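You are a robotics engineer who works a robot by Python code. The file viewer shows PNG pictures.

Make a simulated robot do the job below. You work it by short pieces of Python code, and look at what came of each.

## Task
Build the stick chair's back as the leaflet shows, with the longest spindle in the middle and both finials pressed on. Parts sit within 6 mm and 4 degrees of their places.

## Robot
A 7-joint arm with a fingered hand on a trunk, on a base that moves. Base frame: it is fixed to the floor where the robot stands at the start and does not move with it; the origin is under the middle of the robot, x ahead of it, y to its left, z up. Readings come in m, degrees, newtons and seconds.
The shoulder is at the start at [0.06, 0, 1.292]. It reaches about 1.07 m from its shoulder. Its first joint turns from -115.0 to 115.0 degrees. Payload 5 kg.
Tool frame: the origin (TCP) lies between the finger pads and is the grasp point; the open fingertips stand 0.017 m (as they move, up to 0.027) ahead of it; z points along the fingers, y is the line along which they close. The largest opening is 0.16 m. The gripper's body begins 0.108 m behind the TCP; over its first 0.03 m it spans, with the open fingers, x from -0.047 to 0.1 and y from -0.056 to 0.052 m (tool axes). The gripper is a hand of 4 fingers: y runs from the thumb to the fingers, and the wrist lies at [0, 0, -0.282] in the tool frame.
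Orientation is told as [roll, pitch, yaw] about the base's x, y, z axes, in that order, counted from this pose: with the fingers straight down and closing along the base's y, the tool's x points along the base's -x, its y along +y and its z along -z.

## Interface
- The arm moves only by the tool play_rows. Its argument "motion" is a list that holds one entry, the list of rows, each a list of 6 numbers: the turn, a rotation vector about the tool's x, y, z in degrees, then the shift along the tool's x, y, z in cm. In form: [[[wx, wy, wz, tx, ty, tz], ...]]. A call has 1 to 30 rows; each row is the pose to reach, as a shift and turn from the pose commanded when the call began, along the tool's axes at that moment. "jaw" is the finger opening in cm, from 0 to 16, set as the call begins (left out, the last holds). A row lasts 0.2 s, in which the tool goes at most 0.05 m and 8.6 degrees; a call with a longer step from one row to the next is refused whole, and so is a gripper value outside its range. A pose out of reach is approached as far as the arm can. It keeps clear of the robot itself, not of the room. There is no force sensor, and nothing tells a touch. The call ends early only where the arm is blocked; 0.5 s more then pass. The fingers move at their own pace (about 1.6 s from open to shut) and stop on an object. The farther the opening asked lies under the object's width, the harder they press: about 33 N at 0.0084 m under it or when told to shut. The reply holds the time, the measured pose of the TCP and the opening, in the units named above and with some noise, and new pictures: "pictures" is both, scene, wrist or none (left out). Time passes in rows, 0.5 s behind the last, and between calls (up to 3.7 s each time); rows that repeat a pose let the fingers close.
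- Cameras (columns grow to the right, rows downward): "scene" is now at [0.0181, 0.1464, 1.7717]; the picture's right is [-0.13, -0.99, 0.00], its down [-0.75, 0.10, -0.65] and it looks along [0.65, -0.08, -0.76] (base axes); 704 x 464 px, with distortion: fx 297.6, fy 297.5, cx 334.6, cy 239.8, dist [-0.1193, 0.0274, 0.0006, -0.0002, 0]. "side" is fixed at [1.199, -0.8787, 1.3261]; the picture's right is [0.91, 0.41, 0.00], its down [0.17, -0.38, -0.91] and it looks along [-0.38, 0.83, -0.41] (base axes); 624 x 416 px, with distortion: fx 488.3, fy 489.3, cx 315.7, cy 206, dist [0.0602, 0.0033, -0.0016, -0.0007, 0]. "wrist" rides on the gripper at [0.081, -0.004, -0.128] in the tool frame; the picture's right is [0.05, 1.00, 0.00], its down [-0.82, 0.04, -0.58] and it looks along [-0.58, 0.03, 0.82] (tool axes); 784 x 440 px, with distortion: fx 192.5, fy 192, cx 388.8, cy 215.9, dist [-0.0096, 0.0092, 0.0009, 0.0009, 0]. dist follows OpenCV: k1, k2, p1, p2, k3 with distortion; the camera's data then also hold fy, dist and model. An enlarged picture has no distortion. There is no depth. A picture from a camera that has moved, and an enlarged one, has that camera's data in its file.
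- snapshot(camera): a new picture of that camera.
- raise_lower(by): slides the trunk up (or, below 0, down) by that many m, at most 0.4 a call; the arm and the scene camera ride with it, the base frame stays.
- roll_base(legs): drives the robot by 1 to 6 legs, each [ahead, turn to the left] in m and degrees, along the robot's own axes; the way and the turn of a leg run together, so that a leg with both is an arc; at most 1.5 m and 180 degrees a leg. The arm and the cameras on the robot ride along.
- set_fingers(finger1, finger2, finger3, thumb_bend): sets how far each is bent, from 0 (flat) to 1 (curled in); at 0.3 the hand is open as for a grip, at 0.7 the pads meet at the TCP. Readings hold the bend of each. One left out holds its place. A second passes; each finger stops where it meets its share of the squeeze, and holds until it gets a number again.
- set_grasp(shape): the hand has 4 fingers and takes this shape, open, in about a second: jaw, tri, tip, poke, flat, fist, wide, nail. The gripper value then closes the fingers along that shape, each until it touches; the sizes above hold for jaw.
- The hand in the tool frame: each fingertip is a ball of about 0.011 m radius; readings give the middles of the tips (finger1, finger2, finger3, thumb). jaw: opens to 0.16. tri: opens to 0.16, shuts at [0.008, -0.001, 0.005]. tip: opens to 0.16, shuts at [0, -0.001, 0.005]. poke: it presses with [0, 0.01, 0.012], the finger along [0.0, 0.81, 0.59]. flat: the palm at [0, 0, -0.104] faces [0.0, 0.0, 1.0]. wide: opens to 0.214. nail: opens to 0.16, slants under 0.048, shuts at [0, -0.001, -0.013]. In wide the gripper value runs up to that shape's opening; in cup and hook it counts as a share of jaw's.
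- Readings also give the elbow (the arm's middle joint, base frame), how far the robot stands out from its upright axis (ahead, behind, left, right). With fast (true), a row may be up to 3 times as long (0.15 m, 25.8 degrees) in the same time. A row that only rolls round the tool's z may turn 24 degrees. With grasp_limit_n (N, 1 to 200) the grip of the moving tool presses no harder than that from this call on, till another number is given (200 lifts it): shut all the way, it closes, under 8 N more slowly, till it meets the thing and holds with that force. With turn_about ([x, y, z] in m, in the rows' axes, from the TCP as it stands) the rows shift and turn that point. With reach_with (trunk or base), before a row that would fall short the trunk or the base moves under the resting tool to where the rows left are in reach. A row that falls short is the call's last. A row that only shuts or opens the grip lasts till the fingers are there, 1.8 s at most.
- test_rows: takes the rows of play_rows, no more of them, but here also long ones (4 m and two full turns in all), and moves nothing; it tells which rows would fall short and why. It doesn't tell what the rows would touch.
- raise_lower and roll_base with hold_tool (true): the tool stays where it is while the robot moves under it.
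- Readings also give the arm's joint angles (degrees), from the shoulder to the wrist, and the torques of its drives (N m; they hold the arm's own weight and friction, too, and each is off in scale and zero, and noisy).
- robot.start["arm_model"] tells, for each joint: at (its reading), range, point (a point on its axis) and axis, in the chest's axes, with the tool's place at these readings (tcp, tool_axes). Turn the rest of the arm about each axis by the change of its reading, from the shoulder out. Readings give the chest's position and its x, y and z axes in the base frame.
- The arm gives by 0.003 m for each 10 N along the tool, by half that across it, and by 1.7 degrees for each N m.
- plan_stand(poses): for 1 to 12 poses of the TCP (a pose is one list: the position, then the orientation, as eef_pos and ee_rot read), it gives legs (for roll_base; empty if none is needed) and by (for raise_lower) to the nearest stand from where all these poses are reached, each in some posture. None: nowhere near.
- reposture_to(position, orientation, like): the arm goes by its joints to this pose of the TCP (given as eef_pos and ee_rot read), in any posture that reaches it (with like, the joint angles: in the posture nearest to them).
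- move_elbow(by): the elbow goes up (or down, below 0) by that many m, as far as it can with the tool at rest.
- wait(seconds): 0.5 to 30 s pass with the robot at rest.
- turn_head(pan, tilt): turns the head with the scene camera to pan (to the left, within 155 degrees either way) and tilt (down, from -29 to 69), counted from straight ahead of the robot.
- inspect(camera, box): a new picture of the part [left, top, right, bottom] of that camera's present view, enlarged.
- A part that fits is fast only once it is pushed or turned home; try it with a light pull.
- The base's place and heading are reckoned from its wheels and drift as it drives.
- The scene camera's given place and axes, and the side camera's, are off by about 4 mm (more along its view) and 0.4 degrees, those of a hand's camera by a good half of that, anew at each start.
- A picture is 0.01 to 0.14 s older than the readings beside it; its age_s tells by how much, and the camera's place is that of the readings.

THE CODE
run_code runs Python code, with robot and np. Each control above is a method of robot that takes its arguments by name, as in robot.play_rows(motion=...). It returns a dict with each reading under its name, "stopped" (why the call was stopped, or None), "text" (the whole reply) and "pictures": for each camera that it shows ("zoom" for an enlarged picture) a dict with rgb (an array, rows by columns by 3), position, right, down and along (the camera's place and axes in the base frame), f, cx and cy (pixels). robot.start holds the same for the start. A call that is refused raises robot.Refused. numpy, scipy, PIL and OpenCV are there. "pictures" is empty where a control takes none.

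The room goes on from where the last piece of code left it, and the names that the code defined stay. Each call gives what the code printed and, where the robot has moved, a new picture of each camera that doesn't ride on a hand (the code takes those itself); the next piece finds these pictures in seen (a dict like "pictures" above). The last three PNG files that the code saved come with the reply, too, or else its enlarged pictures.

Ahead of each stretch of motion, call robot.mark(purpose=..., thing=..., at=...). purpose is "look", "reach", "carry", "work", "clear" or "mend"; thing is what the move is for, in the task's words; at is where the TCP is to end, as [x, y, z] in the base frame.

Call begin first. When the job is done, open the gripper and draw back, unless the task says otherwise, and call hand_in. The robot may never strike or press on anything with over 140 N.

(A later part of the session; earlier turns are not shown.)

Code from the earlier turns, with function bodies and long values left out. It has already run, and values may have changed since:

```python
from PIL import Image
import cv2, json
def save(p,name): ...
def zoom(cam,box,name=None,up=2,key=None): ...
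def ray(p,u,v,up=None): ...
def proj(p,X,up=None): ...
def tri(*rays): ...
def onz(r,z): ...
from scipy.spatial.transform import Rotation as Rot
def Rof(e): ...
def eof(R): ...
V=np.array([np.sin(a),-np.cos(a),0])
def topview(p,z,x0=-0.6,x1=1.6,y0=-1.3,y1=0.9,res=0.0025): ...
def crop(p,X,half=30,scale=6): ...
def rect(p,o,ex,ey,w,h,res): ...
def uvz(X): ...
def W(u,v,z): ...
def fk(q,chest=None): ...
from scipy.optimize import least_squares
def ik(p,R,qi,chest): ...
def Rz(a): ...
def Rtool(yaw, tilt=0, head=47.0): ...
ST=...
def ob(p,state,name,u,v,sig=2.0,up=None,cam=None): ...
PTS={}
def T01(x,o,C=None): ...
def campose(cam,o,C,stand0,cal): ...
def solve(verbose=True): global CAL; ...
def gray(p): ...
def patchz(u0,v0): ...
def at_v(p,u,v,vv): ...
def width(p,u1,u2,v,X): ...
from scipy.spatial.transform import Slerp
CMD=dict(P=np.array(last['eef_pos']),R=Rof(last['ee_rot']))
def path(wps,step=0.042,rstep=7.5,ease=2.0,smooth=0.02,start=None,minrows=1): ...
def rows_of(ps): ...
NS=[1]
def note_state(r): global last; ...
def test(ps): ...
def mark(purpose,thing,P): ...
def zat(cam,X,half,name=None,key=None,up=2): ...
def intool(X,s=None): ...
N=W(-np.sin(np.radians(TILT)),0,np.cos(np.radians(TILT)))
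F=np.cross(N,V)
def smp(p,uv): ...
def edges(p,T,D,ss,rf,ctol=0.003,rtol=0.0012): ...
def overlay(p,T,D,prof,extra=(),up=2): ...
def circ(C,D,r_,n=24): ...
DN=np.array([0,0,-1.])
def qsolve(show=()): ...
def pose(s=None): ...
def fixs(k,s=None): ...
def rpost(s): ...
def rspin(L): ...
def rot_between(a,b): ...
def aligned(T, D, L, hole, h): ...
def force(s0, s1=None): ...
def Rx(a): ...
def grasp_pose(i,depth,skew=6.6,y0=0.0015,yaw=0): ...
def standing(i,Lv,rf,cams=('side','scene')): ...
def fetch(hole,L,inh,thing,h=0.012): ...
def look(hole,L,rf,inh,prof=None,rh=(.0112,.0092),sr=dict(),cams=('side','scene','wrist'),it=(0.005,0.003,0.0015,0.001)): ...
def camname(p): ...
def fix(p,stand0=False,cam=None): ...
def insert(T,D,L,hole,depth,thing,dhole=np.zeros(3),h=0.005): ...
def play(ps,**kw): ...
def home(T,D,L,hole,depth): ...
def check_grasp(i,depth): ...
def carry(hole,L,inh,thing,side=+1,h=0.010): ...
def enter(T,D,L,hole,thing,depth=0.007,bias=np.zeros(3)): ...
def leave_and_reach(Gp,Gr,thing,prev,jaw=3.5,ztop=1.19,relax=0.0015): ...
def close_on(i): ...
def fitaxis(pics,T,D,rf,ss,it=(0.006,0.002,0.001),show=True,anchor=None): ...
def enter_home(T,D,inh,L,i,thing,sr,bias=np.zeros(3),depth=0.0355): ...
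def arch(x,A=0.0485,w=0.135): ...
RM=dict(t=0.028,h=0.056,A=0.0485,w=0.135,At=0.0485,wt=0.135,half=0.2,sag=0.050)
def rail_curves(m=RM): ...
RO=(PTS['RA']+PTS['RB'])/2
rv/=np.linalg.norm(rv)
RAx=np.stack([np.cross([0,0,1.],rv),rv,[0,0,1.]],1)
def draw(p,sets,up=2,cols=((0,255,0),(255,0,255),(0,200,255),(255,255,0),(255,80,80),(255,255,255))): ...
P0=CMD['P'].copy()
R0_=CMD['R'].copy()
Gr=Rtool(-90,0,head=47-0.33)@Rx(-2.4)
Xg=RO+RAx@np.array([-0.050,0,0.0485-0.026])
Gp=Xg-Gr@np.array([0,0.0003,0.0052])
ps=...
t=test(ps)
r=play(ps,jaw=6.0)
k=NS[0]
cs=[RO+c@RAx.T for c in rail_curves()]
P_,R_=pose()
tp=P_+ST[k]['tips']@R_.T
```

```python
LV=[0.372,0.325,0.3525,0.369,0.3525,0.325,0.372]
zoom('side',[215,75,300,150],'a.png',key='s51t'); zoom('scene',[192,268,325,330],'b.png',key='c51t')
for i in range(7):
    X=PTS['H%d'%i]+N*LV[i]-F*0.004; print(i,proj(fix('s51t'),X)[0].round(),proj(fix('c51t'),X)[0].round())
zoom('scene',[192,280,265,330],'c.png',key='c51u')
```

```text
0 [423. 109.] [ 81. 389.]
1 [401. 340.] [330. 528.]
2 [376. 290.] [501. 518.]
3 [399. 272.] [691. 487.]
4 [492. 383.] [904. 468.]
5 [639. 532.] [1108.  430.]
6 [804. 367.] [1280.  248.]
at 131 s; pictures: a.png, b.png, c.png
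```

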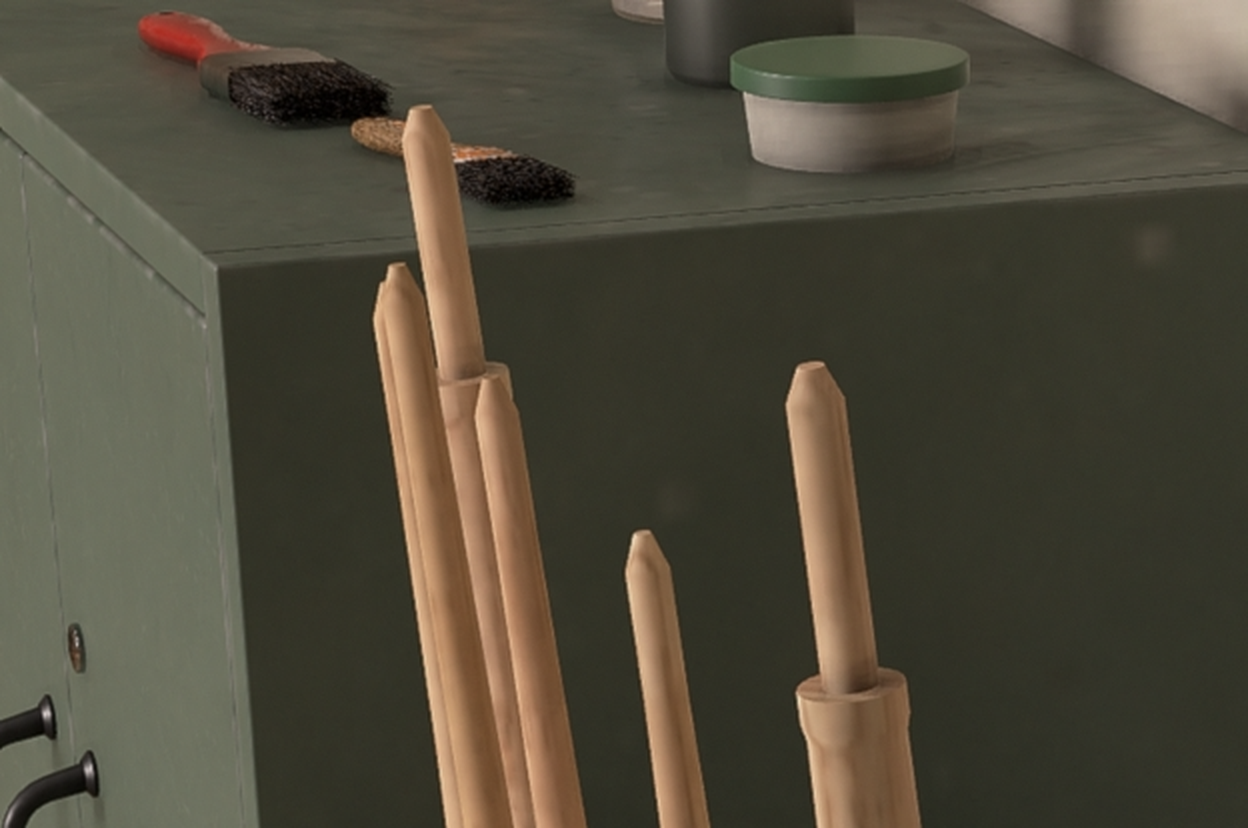

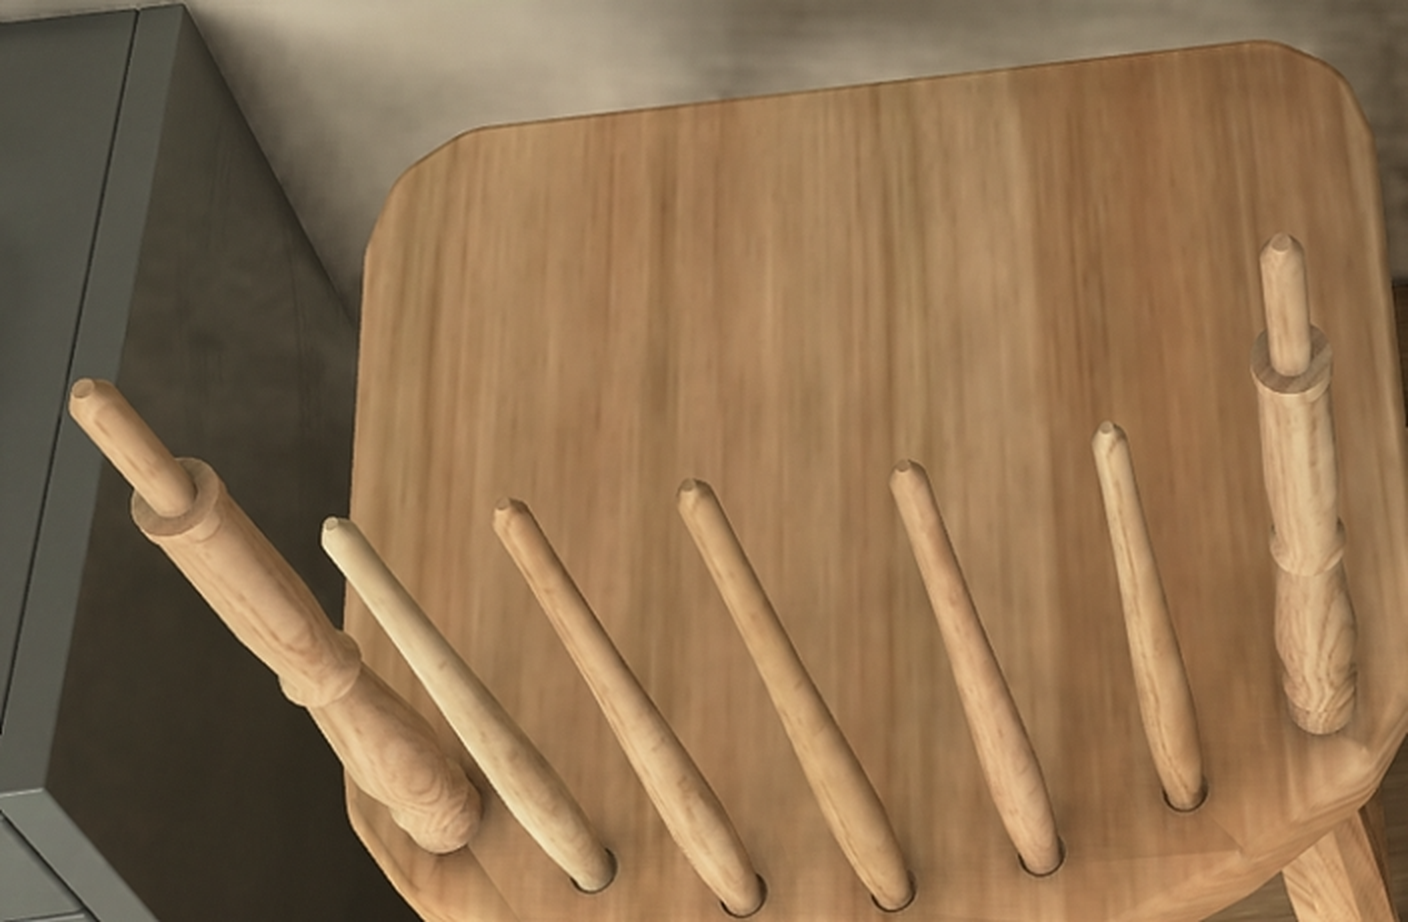

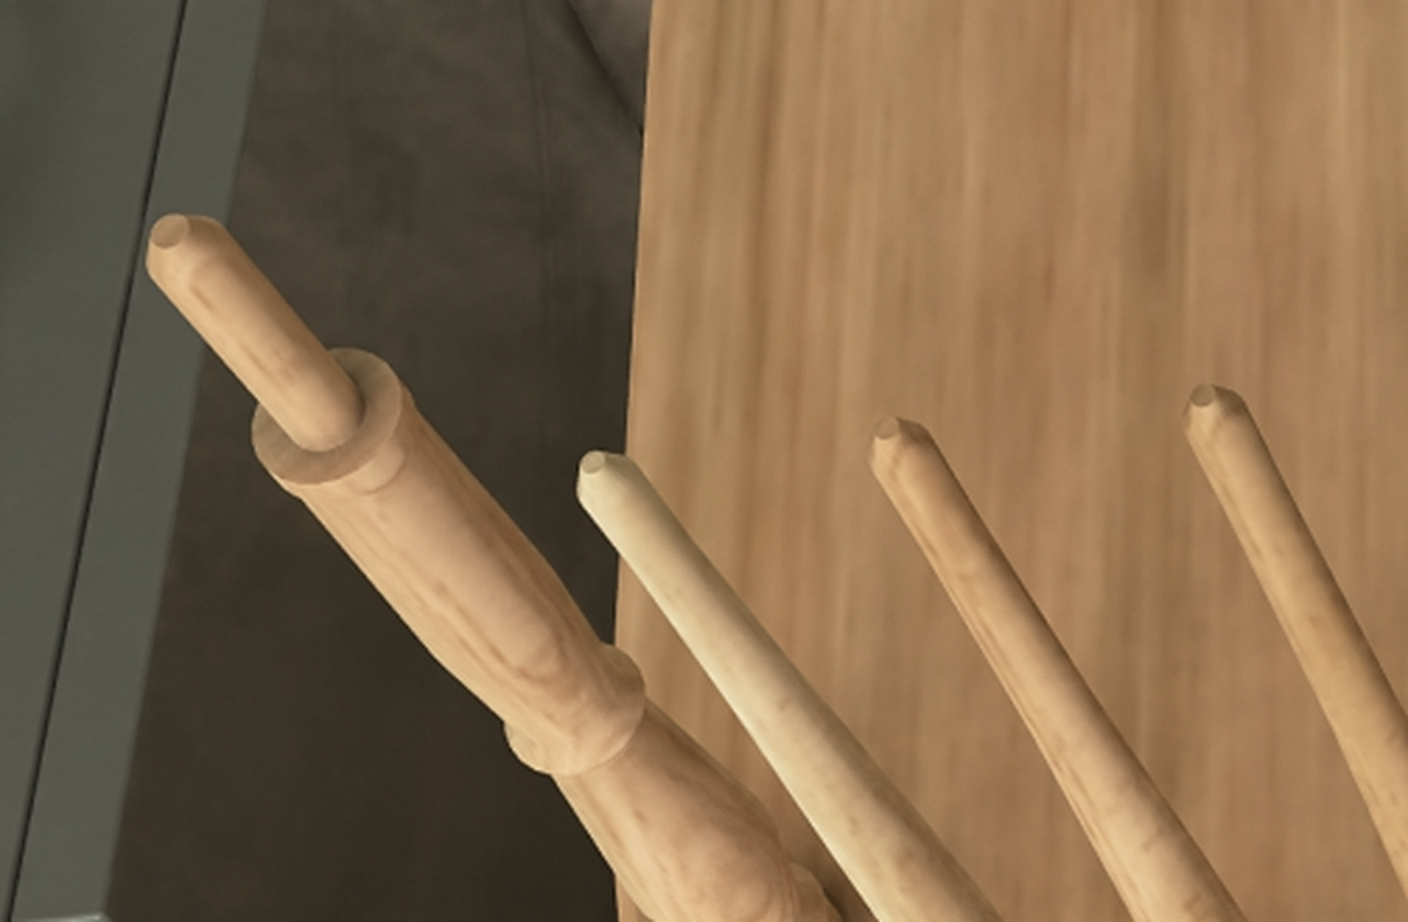

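```python
sp={0:(421,107),2:(387,282),3:(397,265),4:(491,377),5:(641,533),6:(811,365)}
cp=[(82,388),(331,524),(504,505),(688,485),(903,466),(1106,427),(1281,243)]
CO=(PTS['H0']+PTS['H6'])/2; cv_=PTS['H6']-PTS['H0']; cv_-=N*(cv_@N); cv_/=np.linalg.norm(cv_); CA=np.stack([np.cross(N,cv_),cv_,N],1)
xs=np.linspace(-0.1644,0.1644,7); HN=np.c_[-0.050*(1-(xs/0.1644)**2),xs,0*xs]
TIP=[]
for i in range(7):
    rc=ray(fix('c51t'),*cp[i])
    if i in sp: X,e=tri(rc,ray(fix('s51t'),*sp[i]))
    else: o,d=rc; X=o+d*((0.3255-(o-CO)@N)/(d@N)); e=None
    TIP.append(X); print(i,'hole',((PTS['H%d'%i]-CO)@CA-HN[i]).round(4)*1000,'tip',((X-CO)@CA-HN[i]).round(4)*1000,e)
print(uvz(CA.T))
```

```text
0 hole [-0.   0.1 -0. ] tip [ -4.4   0.5 372.7] [0.2, 0.2]
1 hole [ 0.1  0.  -0.3] tip [ -3.2   0.4 325.5] None
2 hole [ 0.3  0.1 -0.2] tip [ -0.8   1.2 354. ] [0.1, 0.1]
3 hole [ 0.2 -0.1 -0.2] tip [ -3.8  -0.7 370.4] [0.1, 0.1]
4 hole [ 0.6 -0.3 -0.4] tip [ -3.5  -0.3 353.6] [0.0, 0.0]
5 hole [-0.   0.2  1.3] tip [ -3.1  -0.5 326. ] [0.3, 0.3]
6 hole [-0.  -0.1  0. ] tip [ -2.6   0.3 372.3] [0.1, 0.1]
[[ 0.9959 -0.004   0.0906]
 [ 0.0039  1.      0.0004]
 [-0.0906 -0.      0.9959]]
at 131 s; pictures: none, as the robot has not moved
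```

```python
r=play([(CMD['P'],CMD['R'])],jaw=0)
P0=CMD['P'].copy()
mark("carry","crest rail",CO+CA@np.array([-0.053,0,0.378]))
r=play(path([(P0+[0,0,.015],None,0.008),(P0+[0,0,.06],None,0.018)],ease=1.5))
k=NS[0]; P_,R_=pose(); Pg,Rg=pose(51)
inr=(Rg.T@(RO-Pg),Rg.T@RAx)
O_,A_=P_+R_@inr[0],R_@inr[1]
zat('side',O_-[0,0,.0],100,key='s%d'%k); zoom('wrist',[300,0,520,330],key='w%d'%k); zat('scene',O_-V*0.12,45,key='c%d'%k)
def rail_sets(O_,A_): return [O_+c@A_.T for c in rail_curves()]+[np.vstack([circ(O_+A_[:,1]*s*0.1644,A_[:,2],.0072) for s in (-1,1)])]
for c,n in (('s','a.png'),('w','b.png'),('c','c.png')): Image.fromarray(draw(fixs(c+str(k)),rail_sets(O_,A_))).save(n)
```

```text
st 52 t 132.8 stopped None uvz [0.6446 0.7983 0.8359] err mm [ 0.8  1.4 -0.5] deg [-0.1   0.2   0.13] open 0.0266
  tips [[0.0298, 0.0222, 0.0059], [0.0006, 0.0209, 0.006], [-0.0302, 0.0218, 0.0063], [0.0003, -0.0249, 0.0031]] bend [0.65, 0.65, 0.64, 0.63] 
  q [31.3, 65.4, 0.9, 79.9, -8.9, 37.5, -41.8] tq [2.2, -43.9, -0.58, -7.3, -0.04, 0.58, -0.29] chest z 1.293
st 53 t 134.5 stopped None uvz [0.6438 0.7972 0.897 ] err mm [-0.   0.3  0.6] deg [-0.1  -0.1  -0.07] open 0.026
  tips [[0.0298, 0.0222, 0.0059], [0.0006, 0.0209, 0.006], [-0.0302, 0.0218, 0.0063], [0.0003, -0.0249, 0.0031]] bend [0.64, 0.65, 0.64, 0.63] 
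  q [31.1, 58.3, 0.7, 83.3, -10.1, 42.2, -42.9] tq [0.88, -45.66, -0.04, -10.83, 0.02, -0.28, -0.41] chest z 1.293
at 134 s; pictures: scene, side, a.png, b.png, c.png
```

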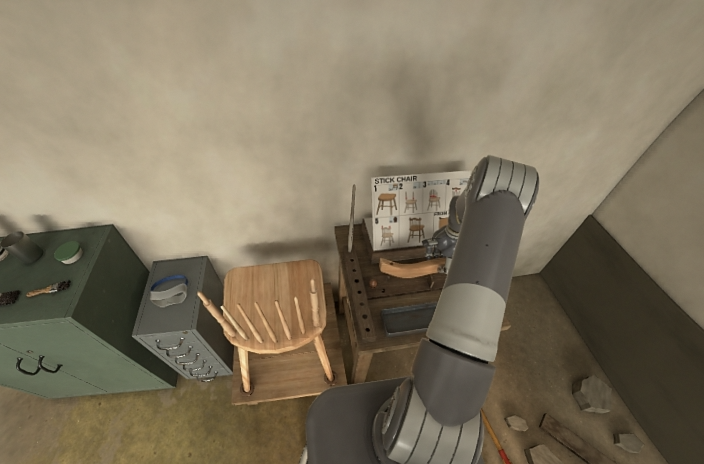

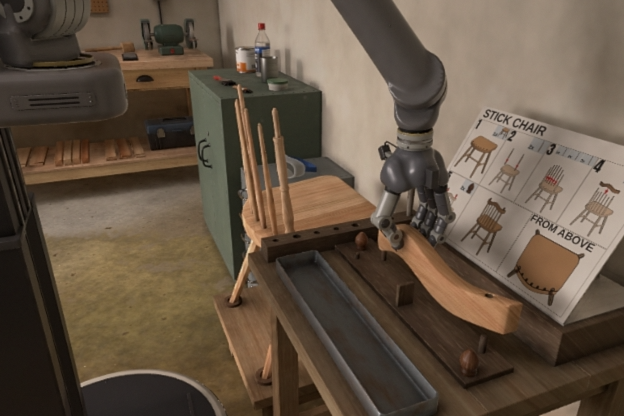

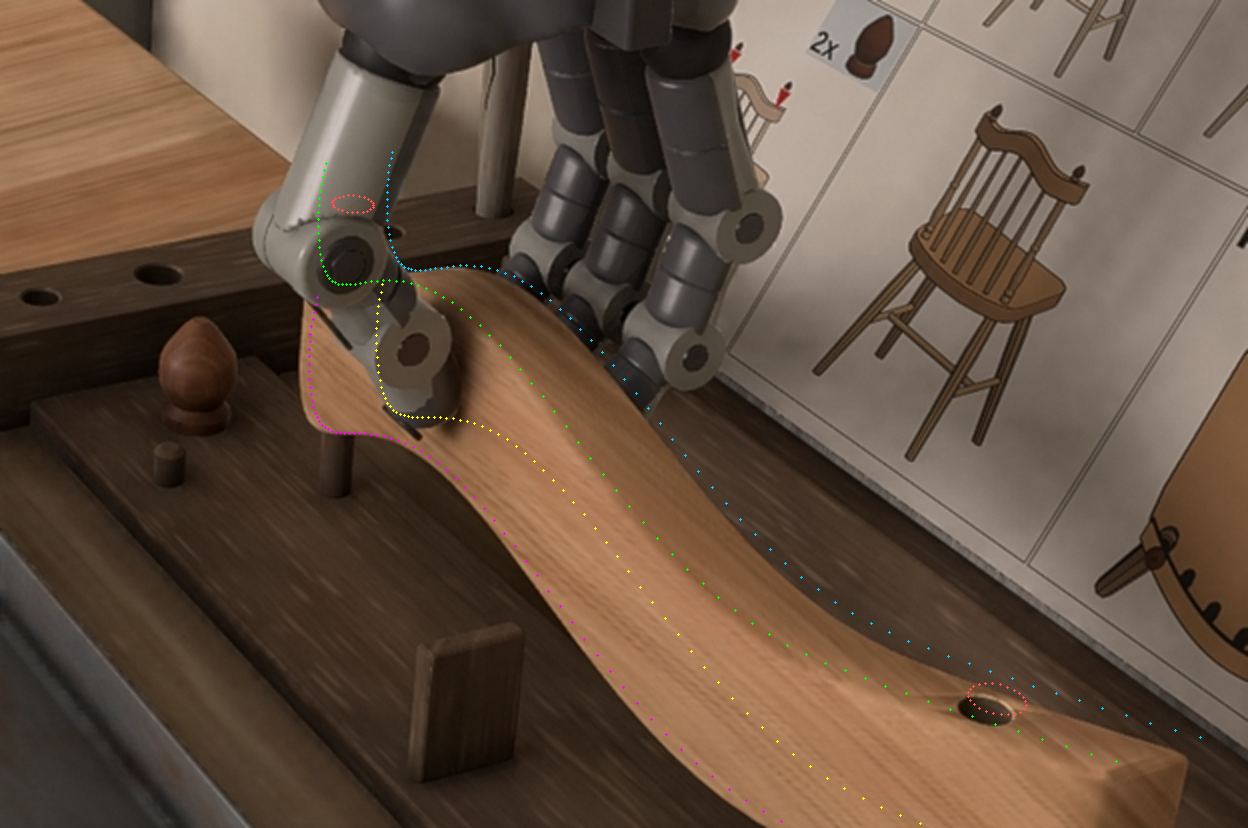

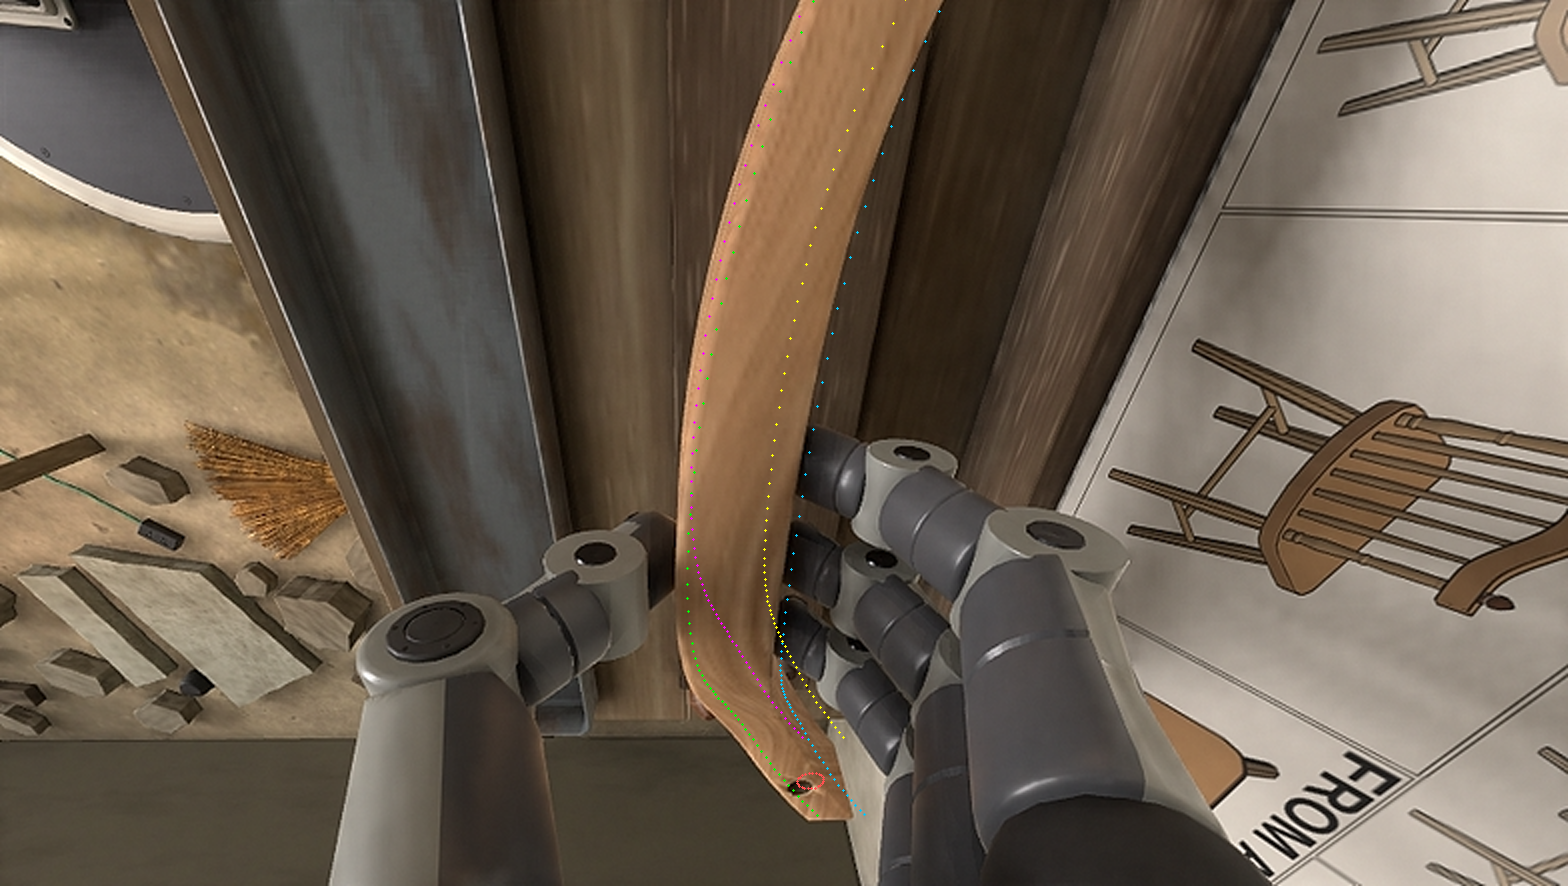

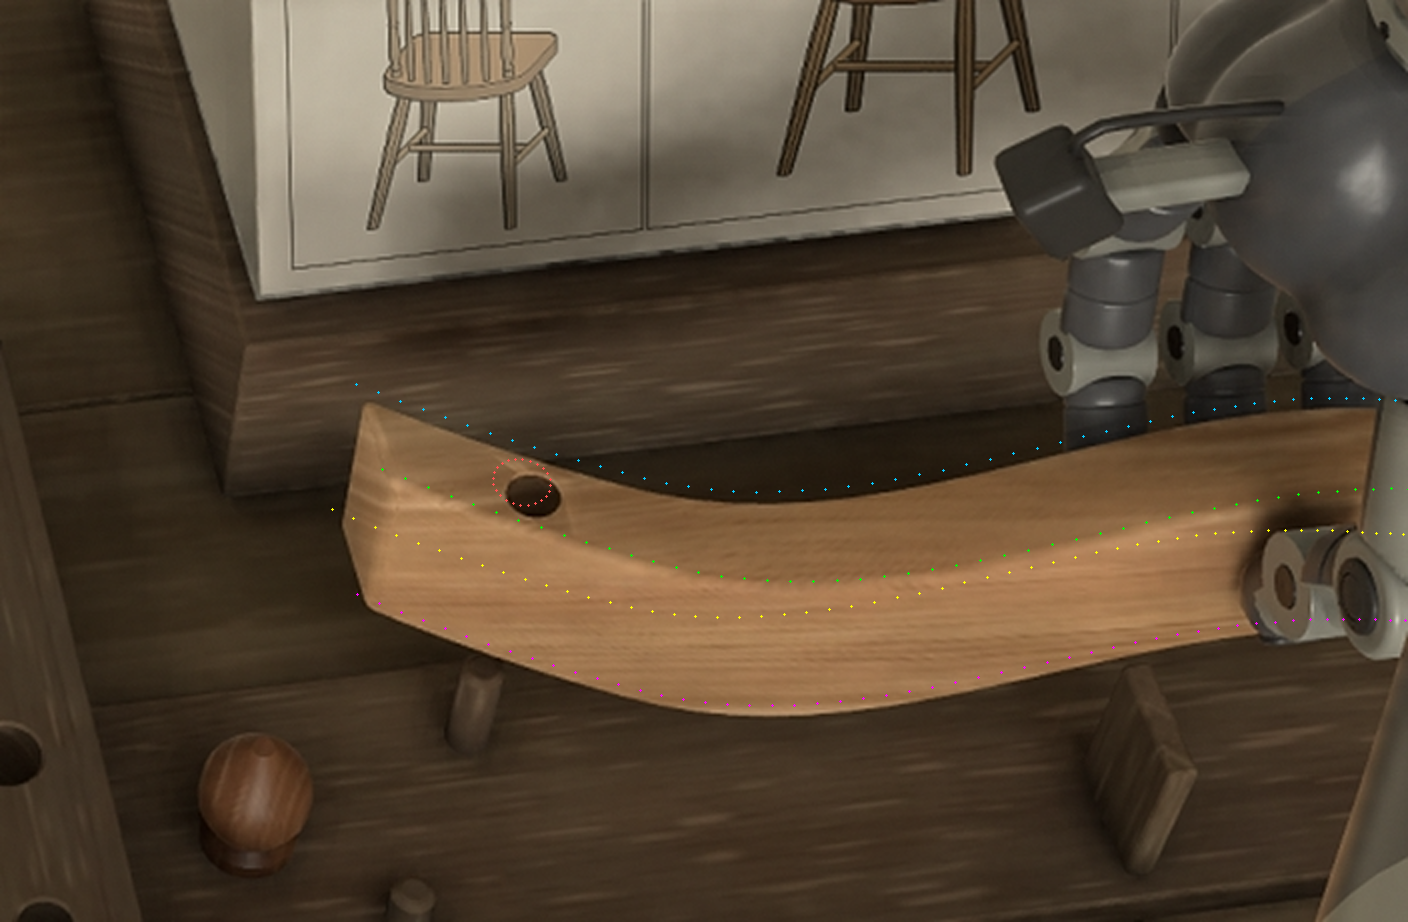

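```python
MK=['t','h','A','w','At','wt','sag','rho']; RM['rho']=0.002
def rail_corners(x,m):
    y=-m['sag']*(1-(x/0.1644)**2); zt=arch(x,m['At'],m['wt'])-m['rho']; zb=arch(x,m['A'],m['w'])-m['h']+m['rho']
    return np.array([np.c_[y+s*(m['t']/2-m['rho']),x,z] for s in (-1,1) for z in (zt,zb)])
def rail_edges(p,O_,A_,m,tol):
    xs=np.arange(-0.188,0.1881,0.004); C=O_+rail_corners(xs,m)@A_.T; Tn=(O_+rail_corners(xs+1e-4,m)@A_.T-C); Tn/=np.linalg.norm(Tn,axis=2)[...,None]
    h,w_=p['rgb'].shape[:2]; out=[]; ts=np.arange(-tol,tol,0.0001)
    for j,x in enumerate(xs):
        if any(a<=x<=b for a,b in p.get('skip',[])): continue
        for c in range(4):
            X=C[c,j]; d=X-p['position']; 
            if d@p['along']<0.03: continue
            d/=np.linalg.norm(d); n=np.cross(Tn[c,j],d); nn=np.linalg.norm(n)
            if nn<0.15: continue
            n/=nn; o=(np.delete(C[:,j],c,0)-X)@n
            if o.max()<-0.0005: pass
            elif o.min()>0.0005: n=-n
            else: continue
            Y=X+n*m['rho']; uv=proj(p,Y+ts[:,None]*n,1)
            if uv.min()<2 or uv[:,0].max()>w_-3 or uv[:,1].max()>h-3: continue
            pr=np.mean([smp(p,proj(p,Y+Tn[c,j]*ds+ts[:,None]*n,1)) for ds in (-.001,0,.001)],0); g=np.linalg.norm(np.gradient(pr,axis=0),axis=1); i=g.argmax()
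            if i in (0,len(ts)-1): continue
            e=Y+ts[i]*n-p['position']; e/=np.linalg.norm(e); n2=np.cross(Tn[c,j],e); n2/=np.linalg.norm(n2); n2*=np.sign(n2@n)
            out.append((x,c,n2,p['position']@n2))
    return out
def fit_rail(pics,O_,A_,picks=(),it=(0.005,0.003,0.0015,0.001),model=False,wsd=0.0012):
    m=dict(RM); pics=[dict(p) for p in pics]
    for tol in it:
        Es=[rail_edges(p,O_,A_,m,tol) for p in pics]; np_=len(pics)
        arr=[(np.array([e[0] for e in E]),np.array([e[1] for e in E],int),np.array([e[2] for e in E]).reshape(-1,3),np.array([e[3] for e in E])) for E in Es]
        def unpack(x):
            m2=dict(m)
            if model: m2.update({k:m[k]+v for k,v in zip(MK,x[6+3*np_:])})
            return O_+x[:3],Rot.from_rotvec(x[3:6]).as_matrix()@A_,m2
        def f(x,split=False):
            O2,A2,m2=unpack(x); res=[]
            for k,(xs,cs,ns,ds) in enumerate(arr):
                X=O2+rail_corners(xs,m2)[cs,np.arange(len(xs))]@A2.T-x[6+3*k:9+3*k]
                res.append(((X*ns).sum(1)+m2['rho']-ds)*1000)
            if split: return res
            for k,loc,u,v in picks:
                o,d=ray(pics[k],u,v); res.append(np.tile(np.cross(O2+A2@np.array(loc)-o-x[6+3*k:9+3*k],d)*1000,8))
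            for k,p in enumerate(pics): res.append(np.tile((x[6+3*k:9+3*k]+p.get('sh',0))/(wsd if camname(p)=='wrist' else 0.0002)*0.3,4))
            if model: res.append(x[6+3*np_:]*20)
            return np.concatenate(res)
        so=least_squares(f,np.zeros(6+3*np_+(len(MK) if model else 0)),loss='cauchy',f_scale=0.4,x_scale=.001); rs=f(so.x,True)
        O_,A_,m=unpack(so.x)
        for k,p in enumerate(pics): p['position']=p['position']+so.x[6+3*k:9+3*k]; p['sh']=p.get('sh',0)+so.x[6+3*k:9+3*k]
    print('  fit',[(camname(p),len(r_),round(float(np.median(abs(r_))),2),(p['sh']*1000).round(1).tolist()) for p,r_ in zip(pics,rs) if len(r_)])
    for k,loc,u,v in picks:
        o,d=ray(pics[k],u,v); print('   pick',k,loc,round(np.linalg.norm(np.cross(O_+A_@np.array(loc)-o,d))*1000,2))
    return O_,A_,m,pics
HA,HB=(0,0.1644,0),(0,-0.1644,0)
pc=[fix('c49r'),fix('s49r'),fixs('w1_b',1),fixs('w51',51),fix('c_rail',True),fix('c1_rack')]
pc[0]['skip']=[(-1,-0.045)];pc[4]['skip']=[(-1,-0.02)];pc[5]['skip']=[(-0.01,0.08)]
O_,A_,m,_=fit_rail(pc,RO,RAx,[(0,HA,1114,383),(1,HA,834,568),(2,HA,374,303),(2,HB,1159,324),(5,HB,565,572),(5,HA,977,522)],it=(0.003,0.002,0.001,0.001),model=True)
print({k:round(v*1000,2) for k,v in m.items()},uvz(O_-RO)*1000,np.degrees(Rot.from_matrix(RAx.T@A_).as_rotvec()))
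RM.update(m)
pc=[fix('s53'),fixs('w53',53),fix('c53')]; pc[0]['skip']=[(-1,-0.04)]; pc[2]['skip']=[(-0.02,1)]
P_,R_=pose(53)
O_,A_,m,pc=fit_rail(pc,P_+R_@inr[0],R_@inr[1],[(0,HA,986,710),(1,HA,799,788),(2,HB,533,496)])
print(uvz(O_),np.degrees(Rot.from_matrix(RAx.T@A_).as_rotvec())); inr2=(R_.T@(O_-P_),R_.T@A_); print(inr[0],inr2[0])
for p,n in zip(pc,('a.png','b.png','c.png')): Image.fromarray(draw(p,rail_sets(O_,A_))).save(n)
```

```text
fit [('scene', 118, 0.1, [0.0, 0.1, 0.0]), ('side', 181, 0.1, [0.0, 0.1, -0.0]), ('wrist', 190, 0.1, [-0.4, -0.4, -0.0]), ('wrist', 137, 0.19, [-0.6, 2.9, -0.1]), ('scene', 97, 0.1, [0.0, -0.0, 0.1]), ('scene', 138, 0.19, [-0.1, -0.5, -0.0])]
   pick 0 (0, 0.1644, 0) 0.24
   pick 1 (0, 0.1644, 0) 0.27
   pick 2 (0, 0.1644, 0) 0.28
   pick 2 (0, -0.1644, 0) 0.49
   pick 5 (0, -0.1644, 0) 0.36
   pick 5 (0, 0.1644, 0) 0.72
{'t': np.float64(28.16), 'h': np.float64(52.8), 'A': np.float64(49.02), 'w': np.float64(138.85), 'At': np.float64(49.78), 'wt': np.float64(139.59), 'half': 198.0, 'sag': np.float64(49.75), 'rho': np.float64(1.38)} [-0.0936 -0.0351 -0.3082] [ 0.0351 -0.165   0.0119]
  fit [('side', 99, 0.1, [-0.0, 0.1, 0.0]), ('wrist', 140, 0.11, [-2.2, 1.1, -1.9]), ('scene', 84, 0.1, [0.0, -0.1, -0.0])]
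   pick 0 (0, 0.1644, 0) 0.52
   pick 1 (0, 0.1644, 0) 0.57
   pick 2 (0, -0.1644, 0) 0.12
[0.6901 0.7975 0.868 ] [0.2651 1.2744 0.3894]
[0.0025 0.0498 0.0296] [0.0001 0.0451 0.0308]
at 134 s; pictures: a.png, b.png, c.png
```

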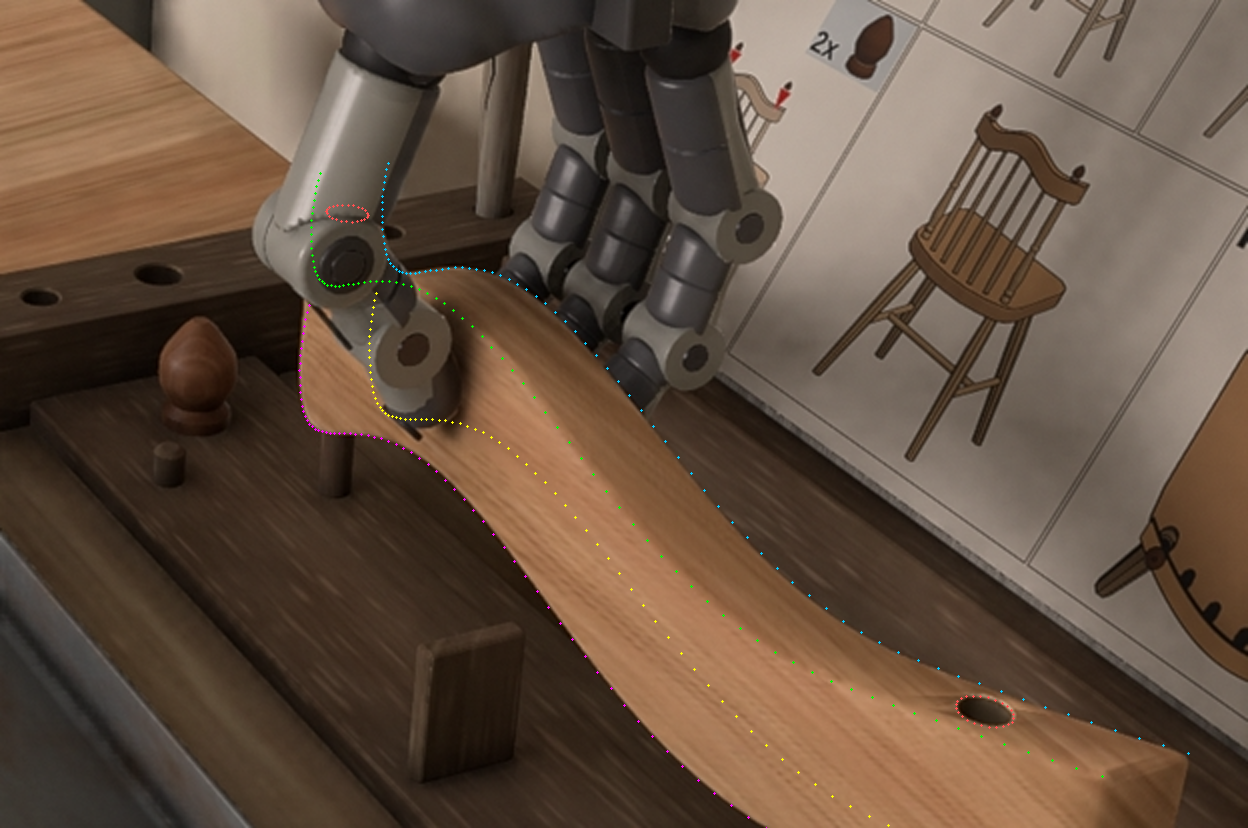

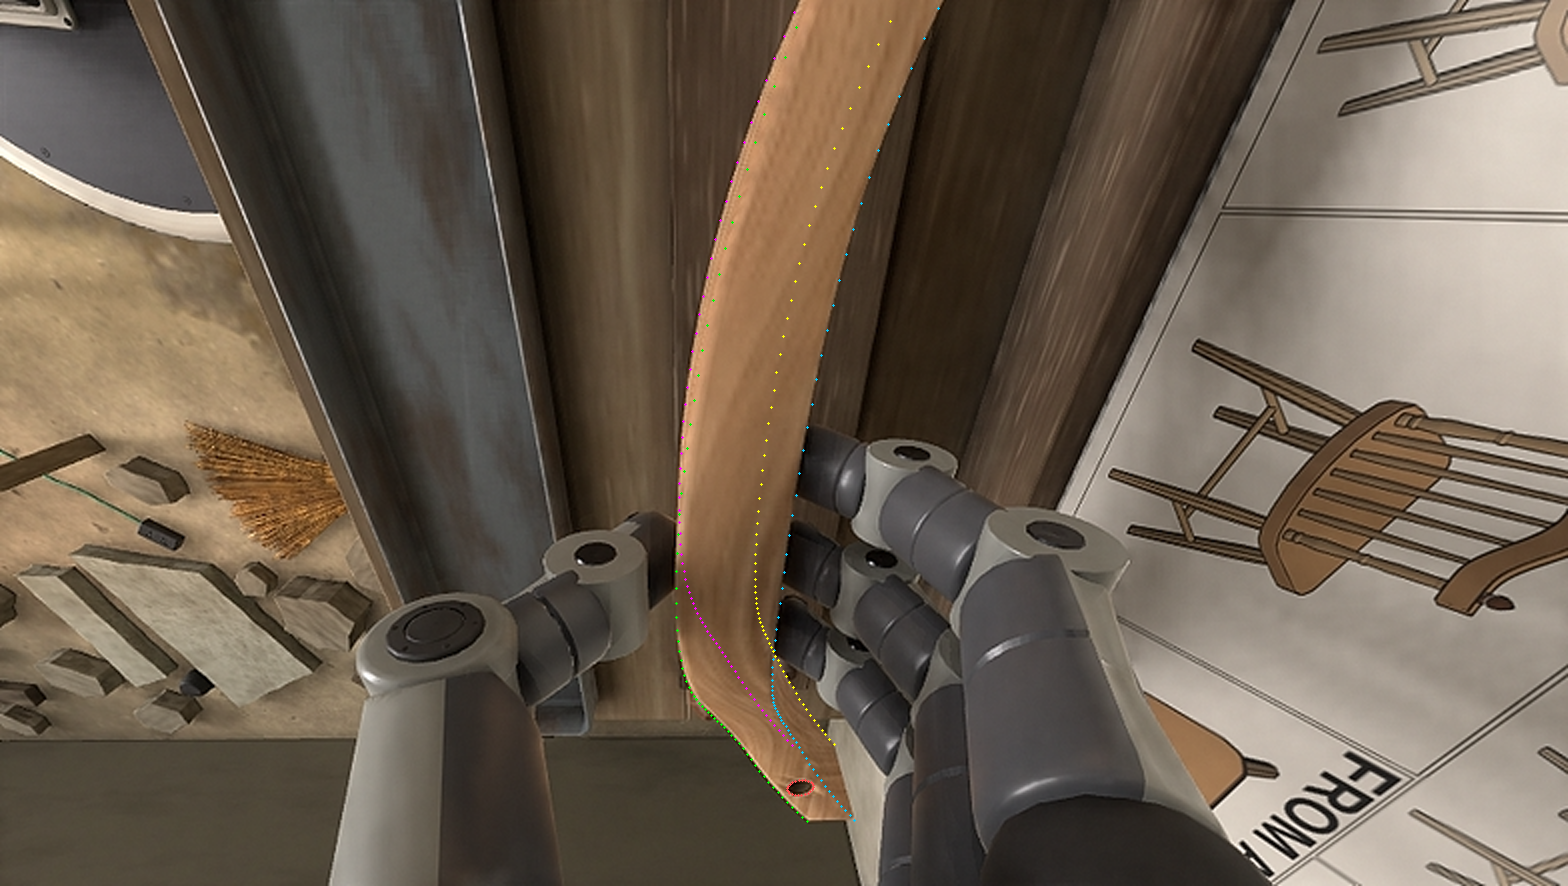

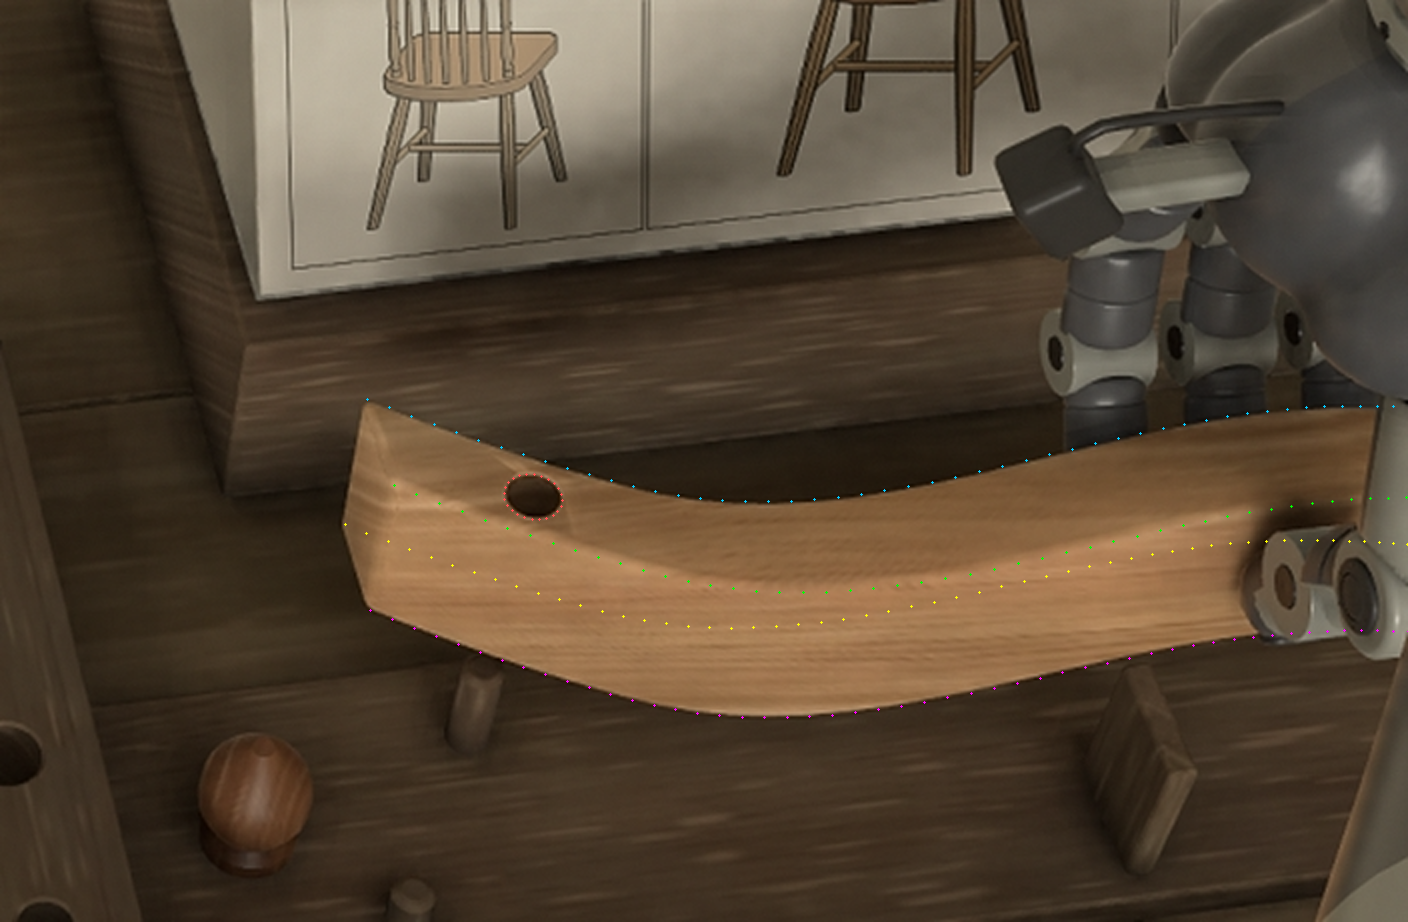

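```python
ZS=0.2975            # posts' upper shoulders over the seat
def rail_goal(gap,f=-0.0033,yaw=-0.2):
    # gap: of the rail's underside over the posts' shoulders
    A=Rot.from_rotvec(N*np.radians(yaw)).as_matrix()@CA
    return CO+CA@np.array([f,0.0003,ZS+RM['h']+gap]),A
print('yaw sign check',((rail_goal(0)[0]+rail_goal(0)[1]@np.array(HB)-CO)@CA),((rail_goal(0)[0]+rail_goal(0)[1]@np.array(HA)-CO)@CA))
def rail_cmd(O_,A_,Og,Ag):
    dR=Ag@A_.T; return Og+dR@(CMD['P']-O_),dR@CMD['R']
def rail_goal(gap,f=-0.0033,yaw=0.2):
    A=Rot.from_rotvec(N*np.radians(yaw)).as_matrix()@CA
    return CO+CA@np.array([f,0.0003,ZS+RM['h']+gap]),A
for h in (HB,HA): Og,Ag=rail_goal(0); print((Og+Ag@np.array(h)-CO)@CA)
Pt,Rt=rail_cmd(O_,A_,*rail_goal(0.075+0.012)); print(uvz(Pt))
fr=Slerp([0,1],Rot.from_matrix([CMD['R'],Rt]))
ps=path([(W(0.635,0.77,1.02),fr(0.2).as_matrix(),0.032),(W(0.60,0.60,1.175),fr(0.7).as_matrix(),0.036),(W(0.51,0.27,1.18),Rt,0.036),(Pt+N*0.03,Rt,0.028),(Pt,Rt,0.012)],ease=2.5)
worst=9
for P_,R_ in ps:
    pts=np.vstack([P_+R_@inr2[0]+c@(R_@inr2[1]).T for c in rail_curves()])
    for X in TIP+[PTS['T7']]:
        d=pts-X; hz=np.hypot(d[:,0],d[:,1]); dd=np.where(d[:,2]>0,np.linalg.norm(d,axis=1),hz); worst=min(worst,dd.min())
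    print(uvz(P_).round(3),round(worst,3),end='; ')
test(ps)
```

```text
yaw sign check [-0.0027 -0.1641  0.3503] [-0.0039  0.1647  0.3503]
[-0.0039 -0.1641  0.3503]
[-0.0027  0.1647  0.3503]
[0.4842 0.1651 1.1363]
[0.643 0.796 0.903] 0.15; [0.642 0.792 0.921] 0.148; [0.64  0.785 0.951] 0.146; [0.638 0.778 0.982] 0.144; [0.635 0.768 1.011] 0.141; [0.631 0.749 1.038] 0.136; [0.625 0.724 1.062] 0.134; [0.62  0.698 1.086] 0.134; [0.615 0.671 1.11 ] 0.134; [0.609 0.645 1.134] 0.134; [0.604 0.619 1.156] 0.134; [0.597 0.589 1.171] 0.134; [0.588 0.556 1.176] 0.115; [0.579 0.522 1.176] 0.093; [0.569 0.488 1.177] 0.073; [0.56  0.454 1.177] 0.061; [0.551 0.419 1.178] 0.061; [0.541 0.384 1.178] 0.061; [0.532 0.35  1.179] 0.061; [0.522 0.316 1.179] 0.061; [0.513 0.282 1.179] 0.061; [0.505 0.253 1.177] 0.061; [0.498 0.225 1.174] 0.053; [0.491 0.198 1.171] 0.046; [0.485 0.177 1.165] 0.041; [0.483 0.167 1.157] 0.034; [0.483 0.165 1.146] 0.024; [0.484 0.165 1.139] 0.018; [0.484 0.165 1.136] 0.016; 29 every row is in reach
fingertips at the last pose, as now bent (base frame): [[0.445, 0.28, 1.133], [0.466, 0.258, 1.133], [0.489, 0.239, 1.133], [0.435, 0.225, 1.129]]
at 134 s; pictures: scene, side
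```

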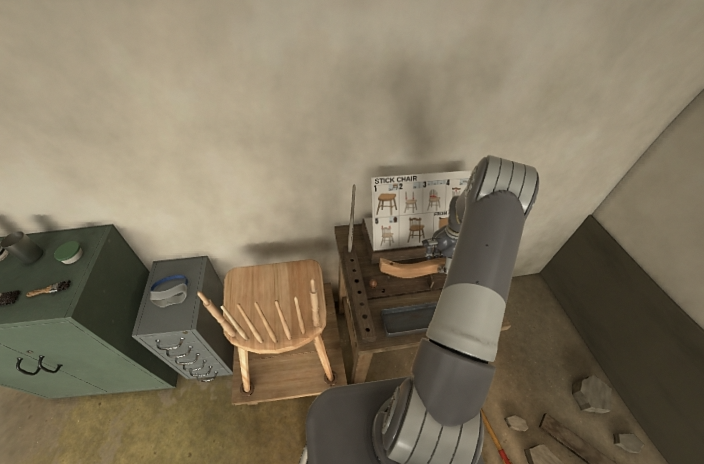

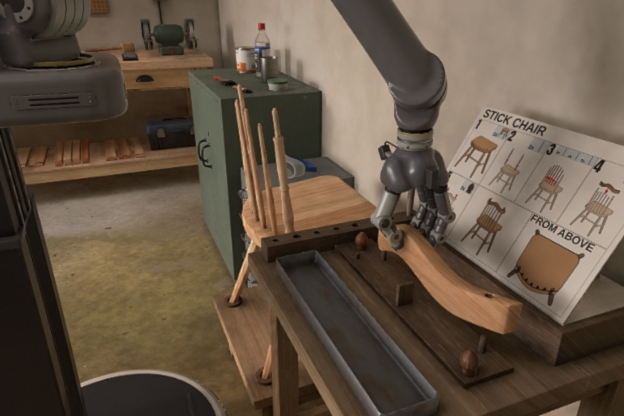

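```python
r=play(ps)
def rail_look(inr,show=True,it=(0.005,0.003,0.0015,0.001),picks=(),fresh=True,skips=None):
    k=NS[0]; P_,R_=pose(); O_,A_=P_+R_@inr[0],R_@inr[1]
    if fresh:
        zat('side',O_-N*0.03-F*0.02,58,key='s%d'%k); zoom('wrist',[300,0,520,330],key='w%d'%k); zat('scene',O_-V*0.12-F*.02-N*.02,42,key='c%d'%k); zat('scene',O_+V*0.12-F*.02-N*.02,42,key='c%db'%k)
    pc=[fix('s%d'%k),fixs('w%d'%k),fix('c%d'%k),fix('c%db'%k)]
    for p,s in zip(pc,skips or [[(-1,0.0)],[],[(-0.05,0.05)],[(-0.05,0.05)]]): p['skip']=s
    O_,A_,m,pc=fit_rail(pc,O_,A_,picks,it=it)
    print('  rail: rot f,v,n deg',np.degrees(Rot.from_matrix(A_@CA.T).as_rotvec()@CA).round(2),'gap mm',round(((O_-CO)@N-RM['h']-ZS)*1000,1))
    for i in range(7):
        X=O_+A_@(HN[i]+[0,0,arch(HN[i,1],RM['A'],RM['w'])-RM['h']]); print('   mouth',i,'vs nominal',(((X-CO)@CA-HN[i])[:2]*1000).round(1),'vs tip',((X-TIP[i])@CA*1000).round(1))
    if show:
        sets=rail_sets(O_,A_)+[np.vstack([circ(t,N,.002,8) for t in TIP])]
        Image.fromarray(draw(pc[0],sets)).save('a.png'); Image.fromarray(draw(pc[2],sets)).save('b.png'); Image.fromarray(draw(pc[3],sets)).save('c.png')
    return O_,A_,(R_.T@(O_-P_),R_.T@A_)
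O_,A_,inr3=rail_look(inr2)
```

```text
st 54 t 140.7 stopped None uvz [0.4841 0.1651 1.1355] err mm [-0.1 -0.  -0.8] deg [-0.16 -0.37  0.12] open 0.0259
  tips [[0.0298, 0.0222, 0.0059], [0.0006, 0.0209, 0.006], [-0.0302, 0.0218, 0.0063], [0.0003, -0.0249, 0.0031]] bend [0.65, 0.65, 0.64, 0.63] 
  q [-24.8, 17.1, 20.0, 116.8, -30.0, 48.6, 42.1] tq [1.23, -28.13, 0.86, -12.39, -0.29, -0.78, -0.28] chest z 1.293
  fit [('side', 91, 0.1, [0.0, 0.0, 0.0]), ('wrist', 146, 0.1, [2.5, -0.9, 0.0]), ('scene', 67, 0.1, [0.0, -0.0, -0.0]), ('scene', 70, 0.1, [-0.1, -0.0, -0.0])]
  rail: rot f,v,n deg [ 0.47 -0.63  0.52] gap mm 83.0
   mouth 0 vs nominal [-3.5 -0.4] vs tip [ 0.9 -0.9  9.2]
   mouth 1 vs nominal [-2.9 -0.1] vs tip [ 0.3 -0.5 61.4]
   mouth 2 vs nominal [-2.1  0.3] vs tip [-1.3 -0.9 59.9]
   mouth 3 vs nominal [-1.4  0.5] vs tip [ 2.4  1.1 59.7]
   mouth 4 vs nominal [-1.1  0.3] vs tip [ 2.4  0.6 59.4]
   mouth 5 vs nominal [-0.9 -0.1] vs tip [ 2.2  0.4 59.1]
   mouth 6 vs nominal [-0.5 -0.4] vs tip [ 2.1 -0.7  6.9]
at 141 s; pictures: scene, side, a.png, b.png, c.png
```

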